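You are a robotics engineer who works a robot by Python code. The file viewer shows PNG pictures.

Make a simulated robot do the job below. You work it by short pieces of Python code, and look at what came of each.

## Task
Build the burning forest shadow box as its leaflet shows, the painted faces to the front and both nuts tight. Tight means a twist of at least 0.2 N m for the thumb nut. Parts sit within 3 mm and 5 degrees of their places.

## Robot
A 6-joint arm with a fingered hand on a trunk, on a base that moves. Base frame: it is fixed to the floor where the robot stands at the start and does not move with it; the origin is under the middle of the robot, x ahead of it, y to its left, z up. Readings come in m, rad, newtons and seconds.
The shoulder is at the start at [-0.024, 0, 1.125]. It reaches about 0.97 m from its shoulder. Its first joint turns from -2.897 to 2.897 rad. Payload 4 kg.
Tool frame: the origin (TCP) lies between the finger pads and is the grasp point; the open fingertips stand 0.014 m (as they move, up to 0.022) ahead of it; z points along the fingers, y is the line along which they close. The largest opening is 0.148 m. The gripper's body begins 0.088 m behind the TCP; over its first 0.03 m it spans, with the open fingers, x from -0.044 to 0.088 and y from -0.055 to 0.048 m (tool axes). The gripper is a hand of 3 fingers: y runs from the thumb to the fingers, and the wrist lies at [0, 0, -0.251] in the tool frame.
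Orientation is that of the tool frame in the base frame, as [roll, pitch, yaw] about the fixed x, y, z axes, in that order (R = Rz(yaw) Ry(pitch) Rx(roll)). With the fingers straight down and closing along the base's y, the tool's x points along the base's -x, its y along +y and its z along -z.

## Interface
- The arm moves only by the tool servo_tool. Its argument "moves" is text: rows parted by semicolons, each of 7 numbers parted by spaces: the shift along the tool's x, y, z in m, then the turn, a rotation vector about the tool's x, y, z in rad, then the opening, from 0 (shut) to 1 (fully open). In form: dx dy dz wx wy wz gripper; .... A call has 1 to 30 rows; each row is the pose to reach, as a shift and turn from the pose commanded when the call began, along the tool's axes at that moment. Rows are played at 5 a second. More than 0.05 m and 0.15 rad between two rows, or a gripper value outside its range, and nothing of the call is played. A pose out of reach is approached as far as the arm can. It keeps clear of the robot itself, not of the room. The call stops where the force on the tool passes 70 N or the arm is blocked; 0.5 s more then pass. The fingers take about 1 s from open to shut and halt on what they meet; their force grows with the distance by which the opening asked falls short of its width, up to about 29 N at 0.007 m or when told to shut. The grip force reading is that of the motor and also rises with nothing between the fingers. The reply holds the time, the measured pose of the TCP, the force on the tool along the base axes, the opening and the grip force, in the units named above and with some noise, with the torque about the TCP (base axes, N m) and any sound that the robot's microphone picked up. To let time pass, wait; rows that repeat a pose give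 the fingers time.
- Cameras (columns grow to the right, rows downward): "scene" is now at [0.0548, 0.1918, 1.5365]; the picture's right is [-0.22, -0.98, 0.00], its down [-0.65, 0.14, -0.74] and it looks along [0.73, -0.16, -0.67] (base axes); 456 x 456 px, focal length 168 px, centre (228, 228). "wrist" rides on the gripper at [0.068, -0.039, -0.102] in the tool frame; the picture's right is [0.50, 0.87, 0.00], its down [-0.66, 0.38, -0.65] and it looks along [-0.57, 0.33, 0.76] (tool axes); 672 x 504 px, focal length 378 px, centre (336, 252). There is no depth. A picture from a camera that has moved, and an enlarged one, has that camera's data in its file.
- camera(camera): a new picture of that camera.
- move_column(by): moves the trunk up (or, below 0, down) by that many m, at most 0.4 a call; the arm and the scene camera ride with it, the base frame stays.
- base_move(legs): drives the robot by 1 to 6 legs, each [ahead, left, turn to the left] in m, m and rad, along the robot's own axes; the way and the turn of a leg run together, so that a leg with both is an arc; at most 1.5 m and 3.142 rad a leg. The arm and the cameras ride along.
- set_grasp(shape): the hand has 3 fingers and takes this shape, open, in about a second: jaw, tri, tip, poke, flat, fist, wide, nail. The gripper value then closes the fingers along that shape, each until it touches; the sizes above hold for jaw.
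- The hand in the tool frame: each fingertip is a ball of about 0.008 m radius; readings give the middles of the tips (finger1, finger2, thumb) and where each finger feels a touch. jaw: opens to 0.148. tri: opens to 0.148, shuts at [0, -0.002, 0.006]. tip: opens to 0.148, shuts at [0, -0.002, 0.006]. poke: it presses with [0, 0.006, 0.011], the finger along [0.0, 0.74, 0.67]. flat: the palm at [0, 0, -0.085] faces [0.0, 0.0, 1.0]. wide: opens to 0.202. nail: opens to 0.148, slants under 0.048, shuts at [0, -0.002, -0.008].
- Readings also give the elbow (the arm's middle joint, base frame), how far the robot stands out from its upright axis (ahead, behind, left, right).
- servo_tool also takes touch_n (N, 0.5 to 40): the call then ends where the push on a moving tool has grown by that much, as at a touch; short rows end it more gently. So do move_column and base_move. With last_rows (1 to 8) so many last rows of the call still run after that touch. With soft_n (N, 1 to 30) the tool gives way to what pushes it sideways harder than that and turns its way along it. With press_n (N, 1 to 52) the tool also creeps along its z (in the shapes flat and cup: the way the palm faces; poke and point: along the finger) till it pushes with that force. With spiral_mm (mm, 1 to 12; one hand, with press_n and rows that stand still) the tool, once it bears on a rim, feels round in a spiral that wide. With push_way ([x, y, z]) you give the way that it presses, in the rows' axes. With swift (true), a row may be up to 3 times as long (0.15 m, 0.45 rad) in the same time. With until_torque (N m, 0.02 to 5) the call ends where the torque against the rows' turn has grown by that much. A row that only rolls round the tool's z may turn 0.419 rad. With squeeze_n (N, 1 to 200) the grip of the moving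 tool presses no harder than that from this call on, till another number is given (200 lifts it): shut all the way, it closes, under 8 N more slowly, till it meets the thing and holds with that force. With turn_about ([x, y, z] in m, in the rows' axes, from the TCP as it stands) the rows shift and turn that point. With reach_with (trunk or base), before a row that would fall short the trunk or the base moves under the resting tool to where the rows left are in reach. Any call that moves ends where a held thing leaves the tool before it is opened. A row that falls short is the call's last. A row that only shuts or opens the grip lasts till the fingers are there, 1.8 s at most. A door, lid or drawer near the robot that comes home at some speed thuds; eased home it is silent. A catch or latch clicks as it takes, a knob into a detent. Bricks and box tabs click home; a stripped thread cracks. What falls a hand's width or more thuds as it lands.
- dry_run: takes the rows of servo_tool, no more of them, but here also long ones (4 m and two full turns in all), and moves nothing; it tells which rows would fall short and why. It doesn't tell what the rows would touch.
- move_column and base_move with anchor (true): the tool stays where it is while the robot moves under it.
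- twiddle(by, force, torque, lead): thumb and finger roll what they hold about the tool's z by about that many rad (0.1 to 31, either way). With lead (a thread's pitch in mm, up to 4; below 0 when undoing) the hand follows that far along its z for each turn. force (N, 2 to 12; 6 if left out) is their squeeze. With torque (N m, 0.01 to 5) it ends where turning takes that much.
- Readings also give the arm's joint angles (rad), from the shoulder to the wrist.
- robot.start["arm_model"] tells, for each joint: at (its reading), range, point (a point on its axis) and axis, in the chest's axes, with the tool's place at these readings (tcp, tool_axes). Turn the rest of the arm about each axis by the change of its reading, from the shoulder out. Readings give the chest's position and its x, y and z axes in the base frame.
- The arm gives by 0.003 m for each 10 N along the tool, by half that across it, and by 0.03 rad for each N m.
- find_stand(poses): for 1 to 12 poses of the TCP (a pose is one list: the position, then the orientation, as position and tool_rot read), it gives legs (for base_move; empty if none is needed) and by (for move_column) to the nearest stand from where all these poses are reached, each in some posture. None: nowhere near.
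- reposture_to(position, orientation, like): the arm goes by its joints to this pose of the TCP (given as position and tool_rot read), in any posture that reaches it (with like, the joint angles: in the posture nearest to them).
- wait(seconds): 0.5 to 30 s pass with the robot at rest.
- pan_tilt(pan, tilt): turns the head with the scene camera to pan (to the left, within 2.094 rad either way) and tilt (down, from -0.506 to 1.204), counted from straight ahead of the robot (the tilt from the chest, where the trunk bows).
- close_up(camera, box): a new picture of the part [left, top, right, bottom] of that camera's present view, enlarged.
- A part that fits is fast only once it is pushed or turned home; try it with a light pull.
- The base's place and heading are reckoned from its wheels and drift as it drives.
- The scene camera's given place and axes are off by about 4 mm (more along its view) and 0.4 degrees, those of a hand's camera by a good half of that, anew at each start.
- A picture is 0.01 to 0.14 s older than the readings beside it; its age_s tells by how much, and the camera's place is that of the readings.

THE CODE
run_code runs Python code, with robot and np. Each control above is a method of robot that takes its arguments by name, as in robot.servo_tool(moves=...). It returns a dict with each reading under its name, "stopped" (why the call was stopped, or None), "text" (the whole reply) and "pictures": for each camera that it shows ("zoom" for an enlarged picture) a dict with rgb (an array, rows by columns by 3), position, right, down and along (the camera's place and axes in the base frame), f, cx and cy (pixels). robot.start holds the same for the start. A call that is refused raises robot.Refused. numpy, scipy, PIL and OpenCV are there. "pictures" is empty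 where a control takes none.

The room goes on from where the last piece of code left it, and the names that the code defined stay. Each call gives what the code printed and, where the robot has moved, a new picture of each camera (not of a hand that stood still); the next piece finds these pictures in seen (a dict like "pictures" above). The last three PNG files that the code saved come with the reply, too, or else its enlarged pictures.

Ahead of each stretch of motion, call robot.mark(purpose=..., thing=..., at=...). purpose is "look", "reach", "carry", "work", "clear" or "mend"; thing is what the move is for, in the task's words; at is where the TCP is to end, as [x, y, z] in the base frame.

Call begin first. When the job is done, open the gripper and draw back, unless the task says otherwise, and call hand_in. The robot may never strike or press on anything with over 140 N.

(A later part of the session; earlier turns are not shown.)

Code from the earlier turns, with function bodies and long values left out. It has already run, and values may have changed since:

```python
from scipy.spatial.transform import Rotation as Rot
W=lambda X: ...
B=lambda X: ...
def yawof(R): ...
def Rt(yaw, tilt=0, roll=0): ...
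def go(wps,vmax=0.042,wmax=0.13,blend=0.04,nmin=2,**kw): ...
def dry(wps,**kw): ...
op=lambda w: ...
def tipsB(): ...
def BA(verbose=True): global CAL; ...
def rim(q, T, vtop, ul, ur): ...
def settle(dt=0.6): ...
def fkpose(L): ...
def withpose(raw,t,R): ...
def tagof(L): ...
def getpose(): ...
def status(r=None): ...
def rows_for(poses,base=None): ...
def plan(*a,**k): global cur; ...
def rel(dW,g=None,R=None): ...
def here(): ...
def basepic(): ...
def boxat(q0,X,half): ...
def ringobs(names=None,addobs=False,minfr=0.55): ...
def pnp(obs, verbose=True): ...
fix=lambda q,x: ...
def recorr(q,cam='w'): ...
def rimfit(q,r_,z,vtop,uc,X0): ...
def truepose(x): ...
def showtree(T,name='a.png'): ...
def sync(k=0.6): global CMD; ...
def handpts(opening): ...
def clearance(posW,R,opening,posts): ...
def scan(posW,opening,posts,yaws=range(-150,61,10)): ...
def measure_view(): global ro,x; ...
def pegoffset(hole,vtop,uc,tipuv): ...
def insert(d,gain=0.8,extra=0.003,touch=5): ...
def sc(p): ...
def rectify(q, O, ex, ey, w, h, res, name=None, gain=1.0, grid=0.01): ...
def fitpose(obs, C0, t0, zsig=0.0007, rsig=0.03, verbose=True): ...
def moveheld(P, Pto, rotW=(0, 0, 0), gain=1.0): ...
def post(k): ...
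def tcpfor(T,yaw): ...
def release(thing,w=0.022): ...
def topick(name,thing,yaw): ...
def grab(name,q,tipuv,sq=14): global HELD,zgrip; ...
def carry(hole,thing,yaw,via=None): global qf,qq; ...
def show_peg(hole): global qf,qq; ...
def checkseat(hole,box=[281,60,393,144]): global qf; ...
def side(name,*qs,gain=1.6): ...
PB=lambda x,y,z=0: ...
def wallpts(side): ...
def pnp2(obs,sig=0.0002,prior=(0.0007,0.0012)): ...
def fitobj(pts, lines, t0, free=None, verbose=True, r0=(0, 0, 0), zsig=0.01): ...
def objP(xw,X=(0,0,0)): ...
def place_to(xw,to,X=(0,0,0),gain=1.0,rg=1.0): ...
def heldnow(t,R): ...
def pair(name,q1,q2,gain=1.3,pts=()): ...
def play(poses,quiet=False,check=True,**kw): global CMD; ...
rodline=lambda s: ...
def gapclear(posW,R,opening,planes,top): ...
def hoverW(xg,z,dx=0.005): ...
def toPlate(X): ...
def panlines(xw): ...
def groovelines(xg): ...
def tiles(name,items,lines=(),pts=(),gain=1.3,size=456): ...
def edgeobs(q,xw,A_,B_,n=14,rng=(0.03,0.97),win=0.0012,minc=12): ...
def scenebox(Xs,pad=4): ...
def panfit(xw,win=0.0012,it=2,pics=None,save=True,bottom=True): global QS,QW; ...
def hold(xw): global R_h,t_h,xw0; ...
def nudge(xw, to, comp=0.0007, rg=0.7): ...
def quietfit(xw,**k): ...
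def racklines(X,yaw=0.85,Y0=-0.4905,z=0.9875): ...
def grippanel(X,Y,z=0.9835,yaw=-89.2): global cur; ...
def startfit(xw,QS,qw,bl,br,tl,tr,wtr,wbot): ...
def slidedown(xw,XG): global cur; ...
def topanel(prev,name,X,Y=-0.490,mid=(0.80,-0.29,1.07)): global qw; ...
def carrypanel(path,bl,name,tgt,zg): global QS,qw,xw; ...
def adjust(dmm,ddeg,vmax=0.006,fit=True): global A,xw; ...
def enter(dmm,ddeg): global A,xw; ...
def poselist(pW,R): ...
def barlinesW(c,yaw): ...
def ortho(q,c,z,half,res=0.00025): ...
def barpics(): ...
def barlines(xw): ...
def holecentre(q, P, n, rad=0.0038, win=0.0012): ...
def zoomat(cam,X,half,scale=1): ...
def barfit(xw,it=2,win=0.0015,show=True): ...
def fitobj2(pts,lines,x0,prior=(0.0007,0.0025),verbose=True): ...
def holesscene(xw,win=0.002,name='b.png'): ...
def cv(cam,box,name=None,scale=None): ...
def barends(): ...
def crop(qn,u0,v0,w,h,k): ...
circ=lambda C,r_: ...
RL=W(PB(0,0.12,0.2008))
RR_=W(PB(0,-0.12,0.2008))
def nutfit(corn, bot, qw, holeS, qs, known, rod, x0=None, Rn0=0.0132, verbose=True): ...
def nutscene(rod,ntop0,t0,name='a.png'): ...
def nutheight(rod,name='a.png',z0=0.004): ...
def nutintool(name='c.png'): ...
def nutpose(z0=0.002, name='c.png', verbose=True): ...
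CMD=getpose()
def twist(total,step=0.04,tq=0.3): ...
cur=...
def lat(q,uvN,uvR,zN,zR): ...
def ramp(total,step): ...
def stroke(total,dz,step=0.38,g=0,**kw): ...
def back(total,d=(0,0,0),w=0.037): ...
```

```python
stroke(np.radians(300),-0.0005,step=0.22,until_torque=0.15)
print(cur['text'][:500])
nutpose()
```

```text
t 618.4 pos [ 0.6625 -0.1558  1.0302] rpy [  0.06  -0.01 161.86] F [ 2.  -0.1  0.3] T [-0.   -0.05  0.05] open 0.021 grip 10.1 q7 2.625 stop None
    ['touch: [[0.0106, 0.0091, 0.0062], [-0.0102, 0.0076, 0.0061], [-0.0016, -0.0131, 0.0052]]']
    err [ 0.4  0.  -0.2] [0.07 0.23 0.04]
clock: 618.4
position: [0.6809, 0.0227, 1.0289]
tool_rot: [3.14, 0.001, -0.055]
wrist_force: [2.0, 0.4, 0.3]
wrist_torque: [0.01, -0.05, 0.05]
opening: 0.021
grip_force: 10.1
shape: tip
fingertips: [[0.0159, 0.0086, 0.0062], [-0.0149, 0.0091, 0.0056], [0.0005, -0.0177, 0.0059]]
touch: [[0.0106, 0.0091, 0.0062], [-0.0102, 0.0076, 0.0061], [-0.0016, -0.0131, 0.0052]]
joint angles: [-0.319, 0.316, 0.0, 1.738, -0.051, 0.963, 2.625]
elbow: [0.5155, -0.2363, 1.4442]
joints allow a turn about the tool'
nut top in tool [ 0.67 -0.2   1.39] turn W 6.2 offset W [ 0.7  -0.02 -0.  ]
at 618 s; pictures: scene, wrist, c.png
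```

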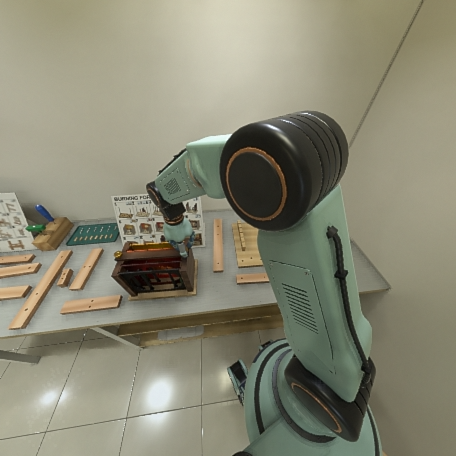

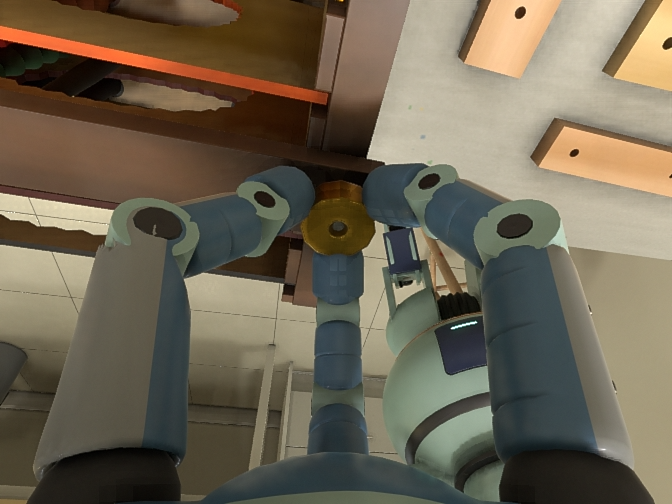

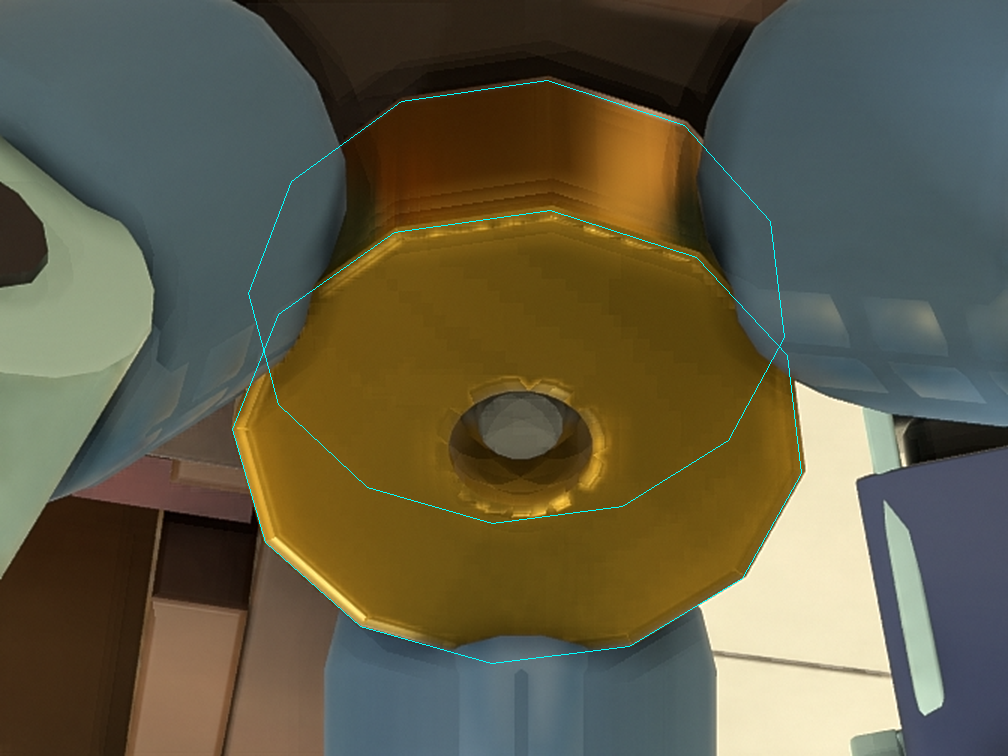

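```python
def back(total,d=(0,0,0),w=0.037,**kw):
    t0,R0=CMD;d=B(d)
    ps=[(t0,R0,op(w))]+[(t0+d*a/total,R0@Rot.from_rotvec([0,0,-a]).as_matrix(),op(w)) for a in ramp(total,0.41)]
    ps.append((ps[-1][0],ps[-1][1],0))
    return play(ps,check=False,**kw)
back(np.radians(278.3),d=(0.0002,0,0),squeeze_n=24)
print(cur['text'][:420])
P=nutheight(RR_,z0=0.0018)
nutpose()
```

```text
t 623.7 pos [ 0.6624 -0.1563  1.0306] rpy [-0.05  0.04 80.12] F [ 2.8 -0.7 -0.3] T [-0.02 -0.04  0.02] open 0.0213 grip 23.7 q7 -2.231 stop None
    ['touch: [[0.0111, 0.0078, 0.0062], [-0.0095, 0.007, 0.0063], [0.0001, -0.0128, 0.0058]]']
    err [ 0.1 -0.5  0.2] [-0.29  0.08  0.  ]
clock: 623.7
position: [0.6808, 0.0226, 1.0292]
tool_rot: [-3.141, -0.001, -1.48]
wrist_force: [2.9, 0.1, -0.3]
wrist_torque: [-0.01, -0.04, 0.02]
opening: 0.0213
grip_force: 23.7
shape: tip
fingertips: [[0.0159, 0.0086, 0.0062], [-0.0149, 0.0091, 0.0056], [0.0005, -0.0177, 0.0059]]
touch: [[0.0111, 0.0078, 0.0062], [-0.0095, 0.007, 0.0063], [0.0001, -0.0128, 0.0058]]
joint angles: [-0.319, 0.314, 0.0, 1.74, -0.052, 
nut top - rod tip [-0.13  0.37  1.68] 36
nut top in tool [ 0.67 -0.3   2.56] turn W 6.4 offset W [ 0.18 -0.71  0.  ]
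at 624 s; pictures: scene, wrist, a.png, c.png
```

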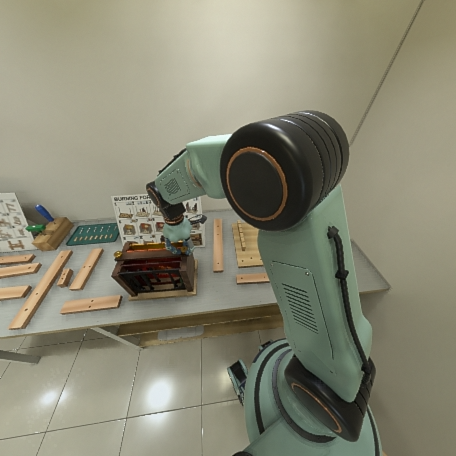

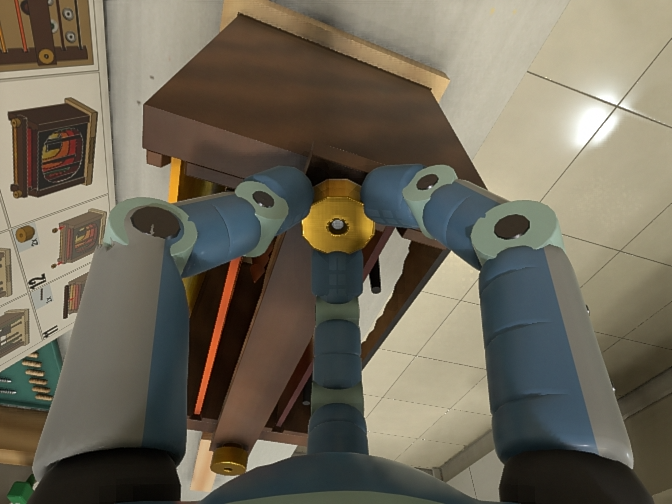

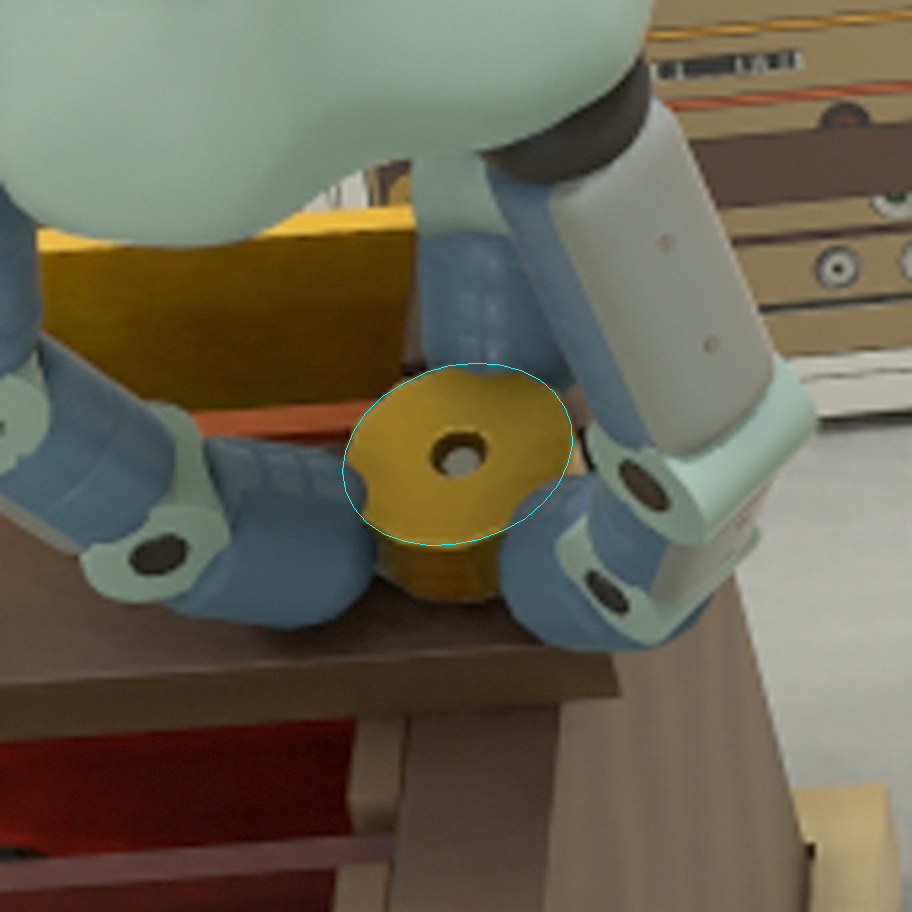

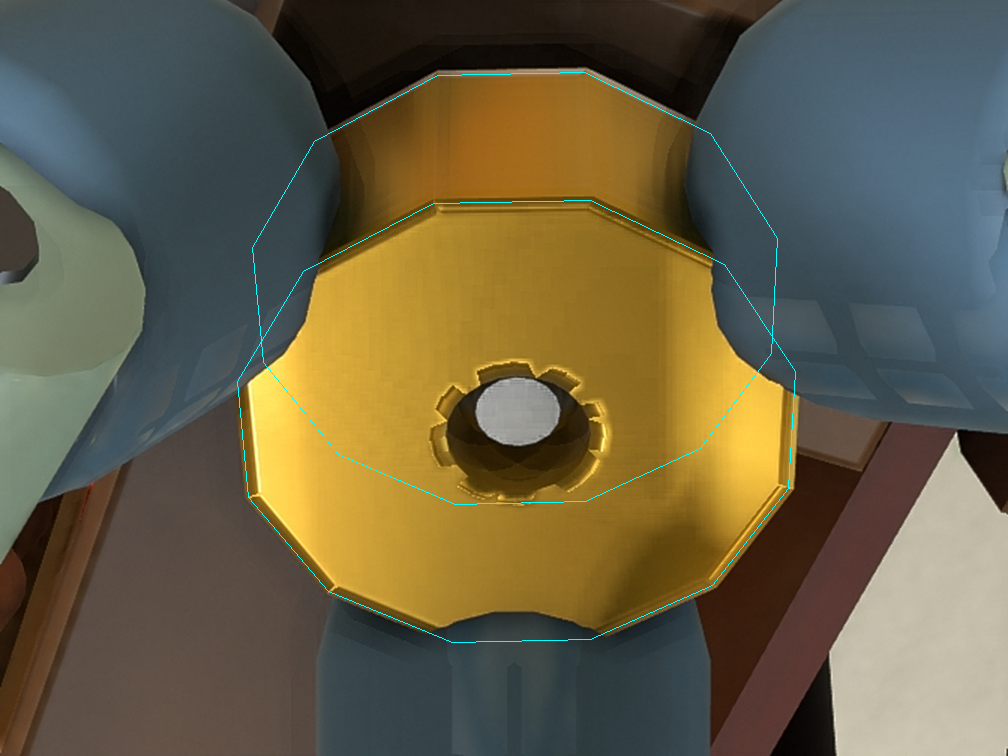

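```python
y0=yawof(getpose()[1])[2]
twist(1.8,step=0.06,tq=0.3)
print(cur['text'][:700]);print('turned',(y0-yawof(getpose()[1])[2])%360)
nutpose()
```

```text
t 631.0 pos [ 0.6607 -0.1567  1.0302] rpy [-0.05 -0.2  13.91] F [-1.8 -1.4 -0.5] T [ 0.01 -0.04  0.31] open 0.0213 grip 24.0 q7 -1.072 stop stopped in row 21: the torque grew by the amount asked; the commanded pose is now the measured one
    ['touch: [[0.0107, 0.0084, 0.0045], [-0.0131, 0.005, 0.006], [-0.0012, -0.0129, 0.0045]]', 'stopped in row 21: the torque grew by the amount asked; the commanded pose is now the measured one']
    err [0. 0. 0.] [0. 0. 0.]
clock: 631.0
position: [0.6788, 0.0191, 1.03]
tool_rot: [-3.14, 0.003, -2.637]
wrist_force: [-1.4, -1.8, -0.5]
wrist_torque: [0.02, -0.04, 0.31]
opening: 0.0213
grip_force: 24.0
shape: tip
fingertips: [[0.0138, 0.0088, 0.0043], [-0.0159, 0.0078, 0.0069], [-0.0001, -0.0166, 0.005]]
touch: [[0.0107, 0.0084, 0.0045], [-0.0131, 0.005, 0.006], [-0.0012, -0.0129, 0.0045]]
joint angles: [-0.321, 0.311, 0.0, 1.747, -0.054, 0.956, -1.072]
elbow: [0.5136, -0.2356, 1.4459]
joints allow a turn about the tool's z of: [4.014, -1.92]
trunk travel left (down, up): [-0.275, 0.042]
robot x, y, heading: [0.4095, -0.3706, 0.656]
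stands out: [0.51, 0.278, 0.359, 0.26]
chest position: [0.3687, -0.4058, 1.1295]
ch
turned 66.21572406494637
nut top in tool [-0.8  -0.17  1.88] turn W 8.0 offset W [0.81 0.03 0.  ]
at 631 s; pictures: scene, wrist, c.png
```

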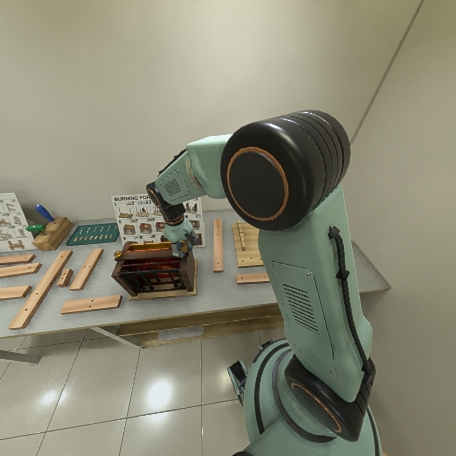

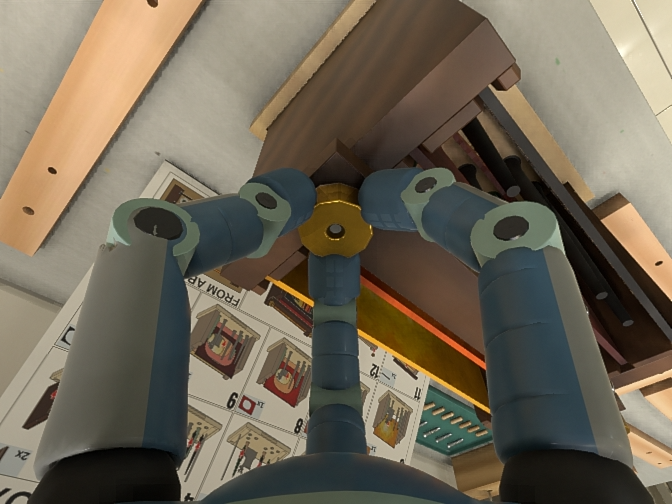

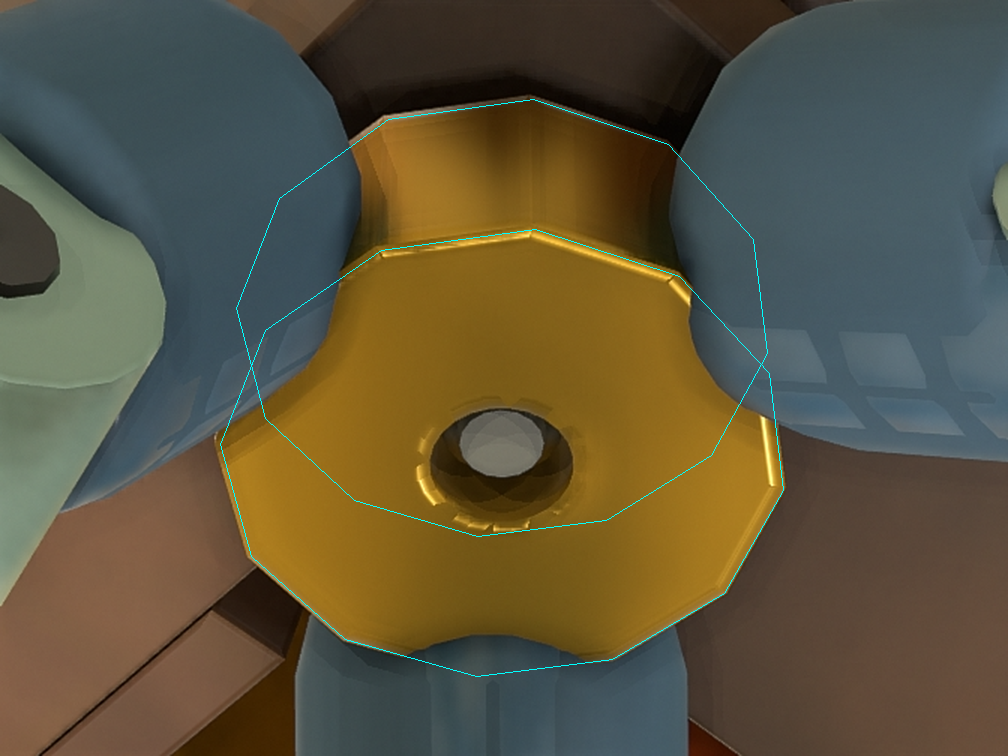

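```python
h=here();Rr=CMD[1]@Rot.from_rotvec([0,0,-0.10]).as_matrix()
wps=[([h[0],h[1],1.085],Rr,op(0.045)),([0.54,-0.34,1.11],Rt(30),1.0)]
dry(wps)
P=nutheight(RR_,z0=0.0015)
```

```text
9 rows: every row is in reach
fingertips at the last pose, as now bent (base frame): [[0.592, -0.19, 1.104], [0.614, -0.17, 1.103], [0.62, -0.199, 1.104]]
nut top - rod tip [-0.1   0.3   1.37] 34
at 631 s; pictures: scene, wrist, a.png
```

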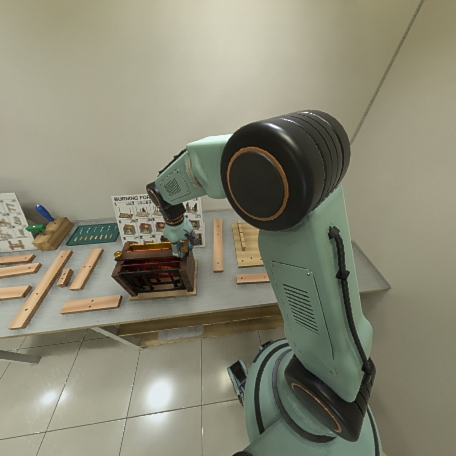

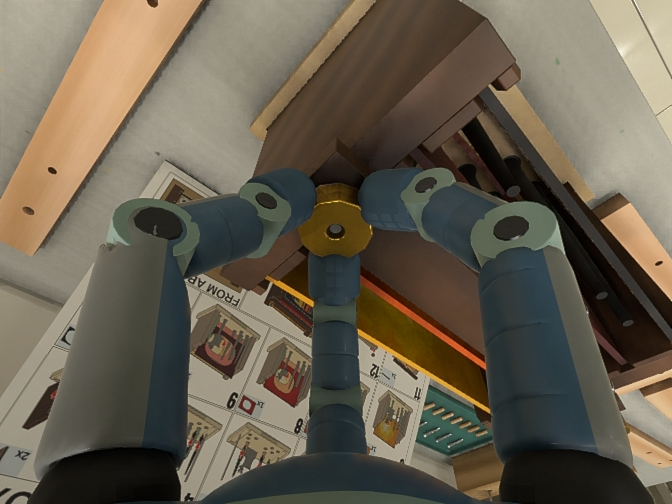

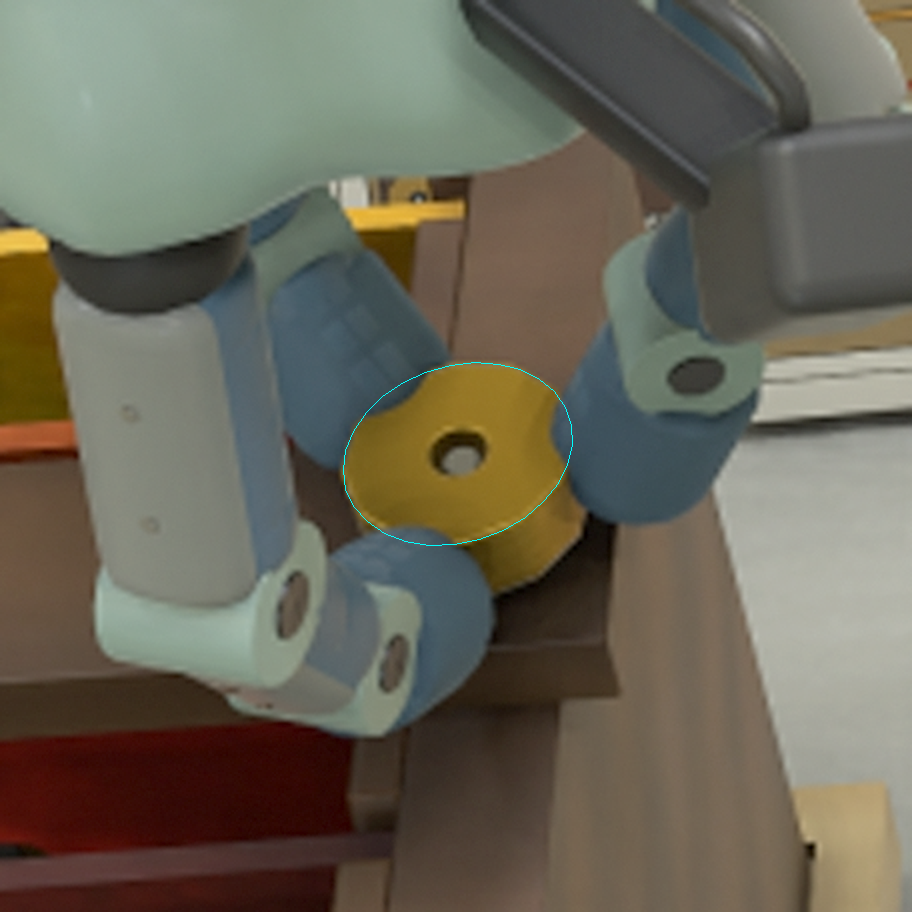

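```python
robot.mark(purpose='clear',thing='second thumb nut',at=list(B([0.54,-0.34,1.11])))
Rr=CMD[1]@Rot.from_rotvec([0,0,-0.06]).as_matrix()
play([(CMD[0]+np.array([0,0,0.0005]),Rr,op(0.038))],check=False)
p_,a_=nutpose()
print(cur.get('touch'))
if abs(a_-8)<4:
    h=W(CMD[0]);go([([h[0],h[1],1.085],Rr,op(0.045)),([0.54,-0.34,1.11],Rt(30),1.0)],vmax=0.036)
    cv('scene',[105,225,205,325],'a.png');cv('wrist',[100,0,672,430],'b.png')
```

```text
t 631.7 pos [ 0.6613 -0.1567  1.0311] rpy [-0.11 -0.33 16.66] F [-0.1 -0.3  0. ] T [ 0.01 -0.02 -0.02] open 0.0255 grip 0.2 q7 -1.119 stop None
    err [ 0.6 -0.   0.4] [-0.04 -0.14 -0.68]
nut top in tool [-0.48 -1.14  2.85] turn W 8.7 offset W [ 0.79 -0.96  0.  ]
None
t 634.7 pos [ 0.5393 -0.3381  1.1093] rpy [ 0.1   0.24 29.42] F [-0.5  0.1  0.1] T [-0.   -0.05  0.03] open 0.1459 grip 0.1 q7 -1.581 stop None
    err [-0.7  1.9 -0.7] [ 0.1   0.24 -0.58]
at 635 s; pictures: scene, wrist, c.png, a.png, b.png
```

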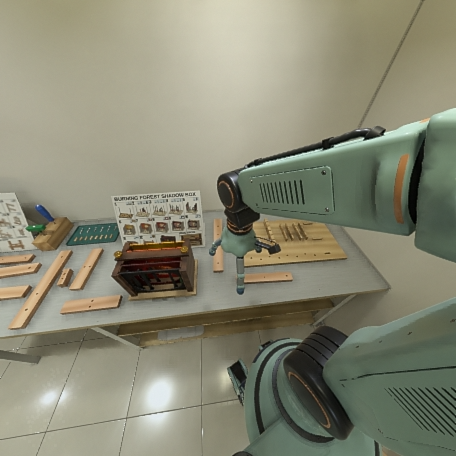

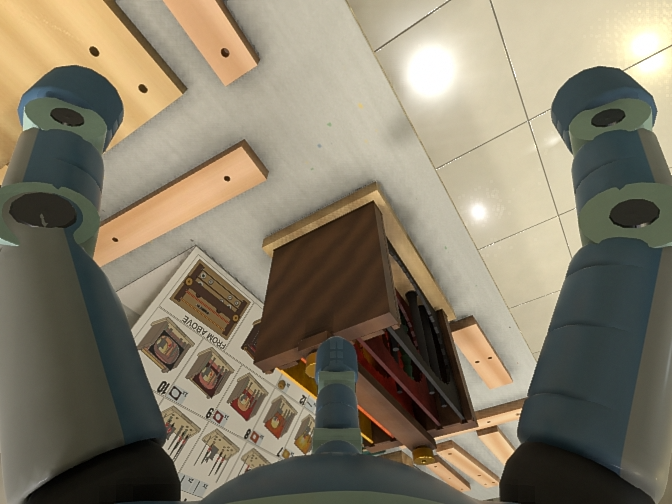

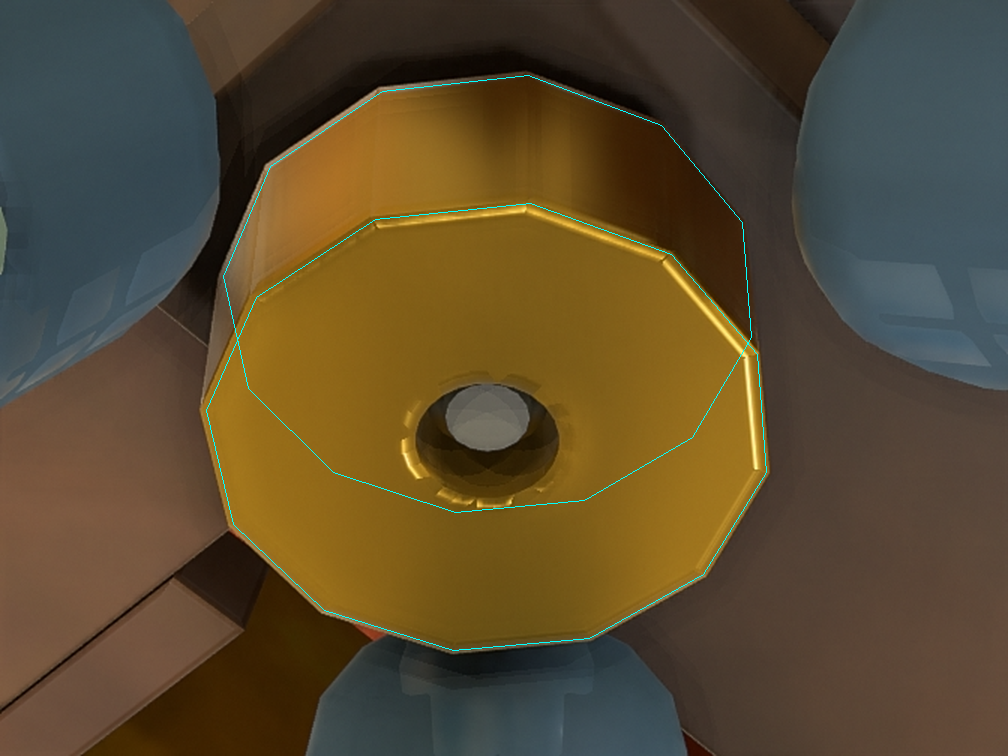

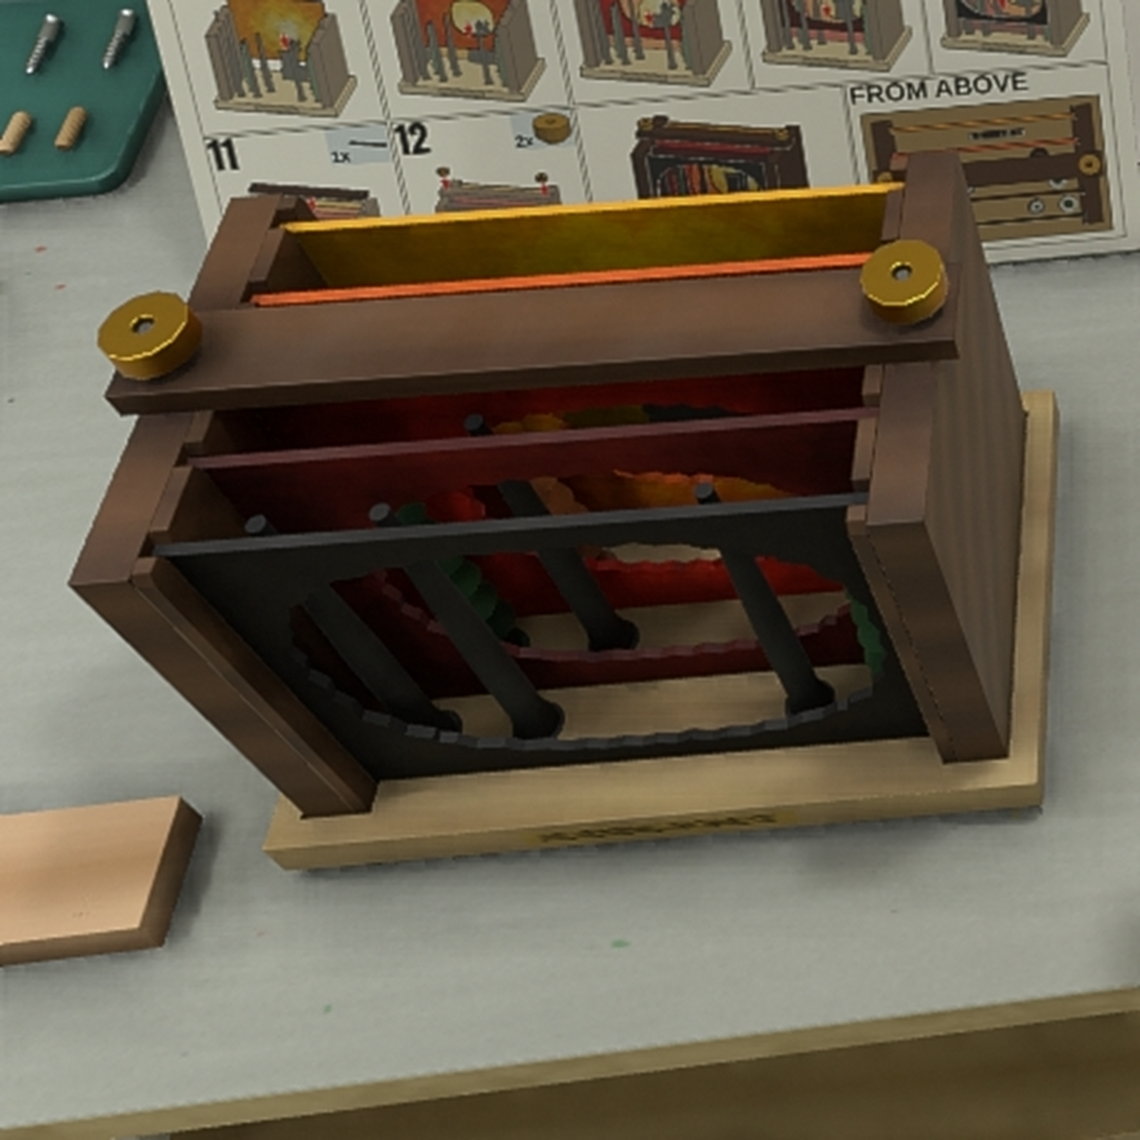

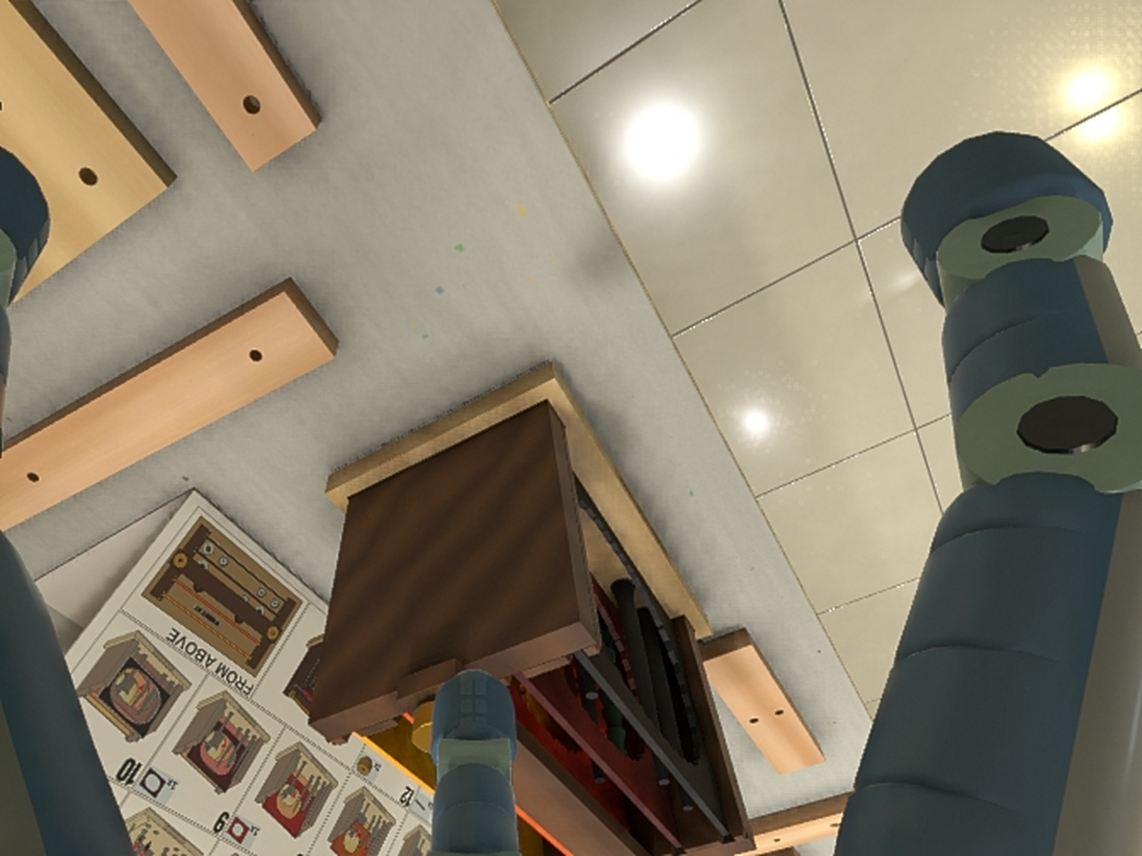

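```python
nutheight(RL,'a.png',z0=0.0015);nutheight(RR_,'b.png',z0=0.0015)
cv('scene',[200,190,360,300],'c.png')
cv('scene',[0,180,220,340],'b.png')
print(cur['text'][:350])
```

```text
nut top - rod tip [-0.09  0.09  1.71] 36
nut top - rod tip [-0.11  0.32  1.66] 33
clock: 634.7
position: [0.6088, -0.1857, 1.1084]
tool_rot: [3.14, -0.007, -2.365]
wrist_force: [-0.5, 0.0, 0.1]
wrist_torque: [0.01, -0.05, 0.03]
opening: 0.1459
grip_force: 0.1
shape: tip
fingertips: [[0.0709, 0.0414, 0.0059], [-0.071, 0.0409, 0.0065], [-0.0003, -0.082, 0.0056]]
joint angles: [-0.105, -0.291, 0.0, 2.258, -0.014, 1.047, -1.581]
elb
at 635 s; pictures: a.png, c.png, b.png
```

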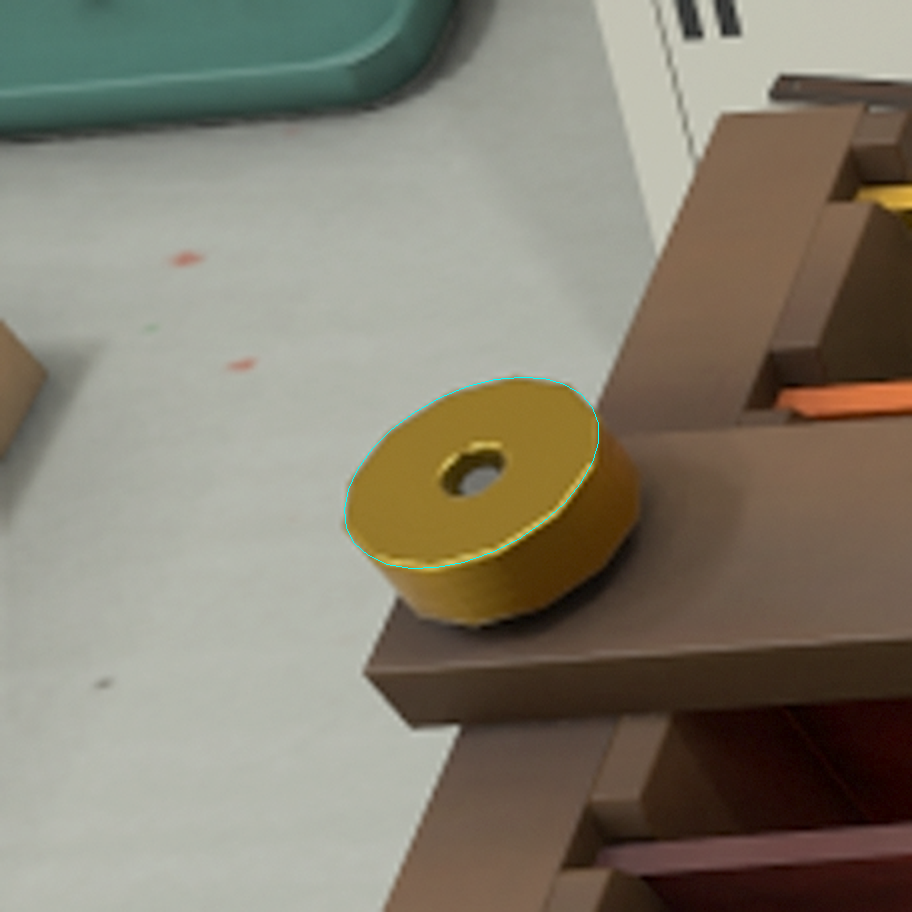

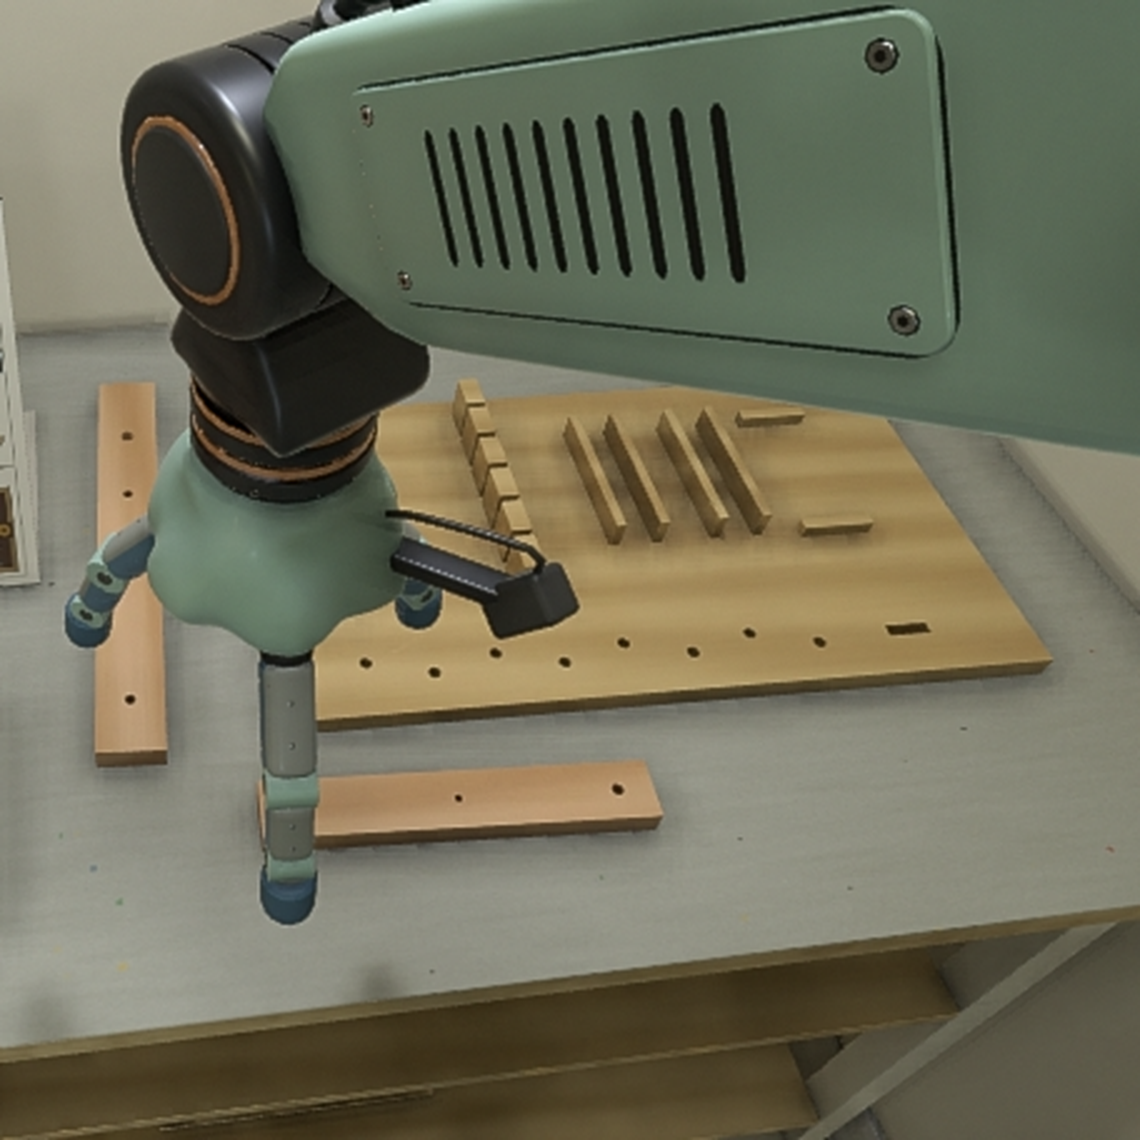

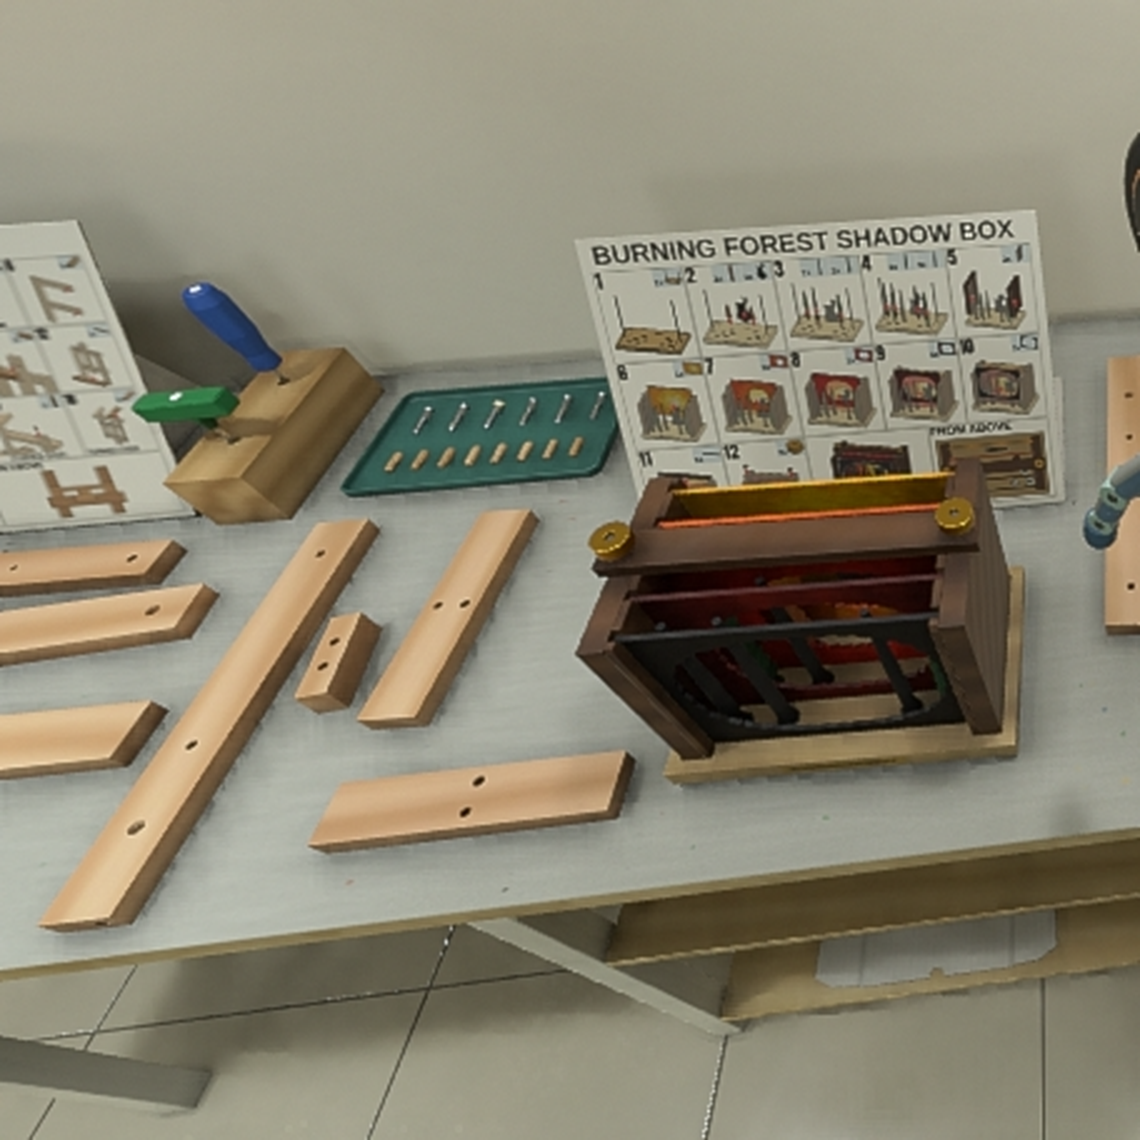

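Request:
hand_in()

```text
Handed in.
```

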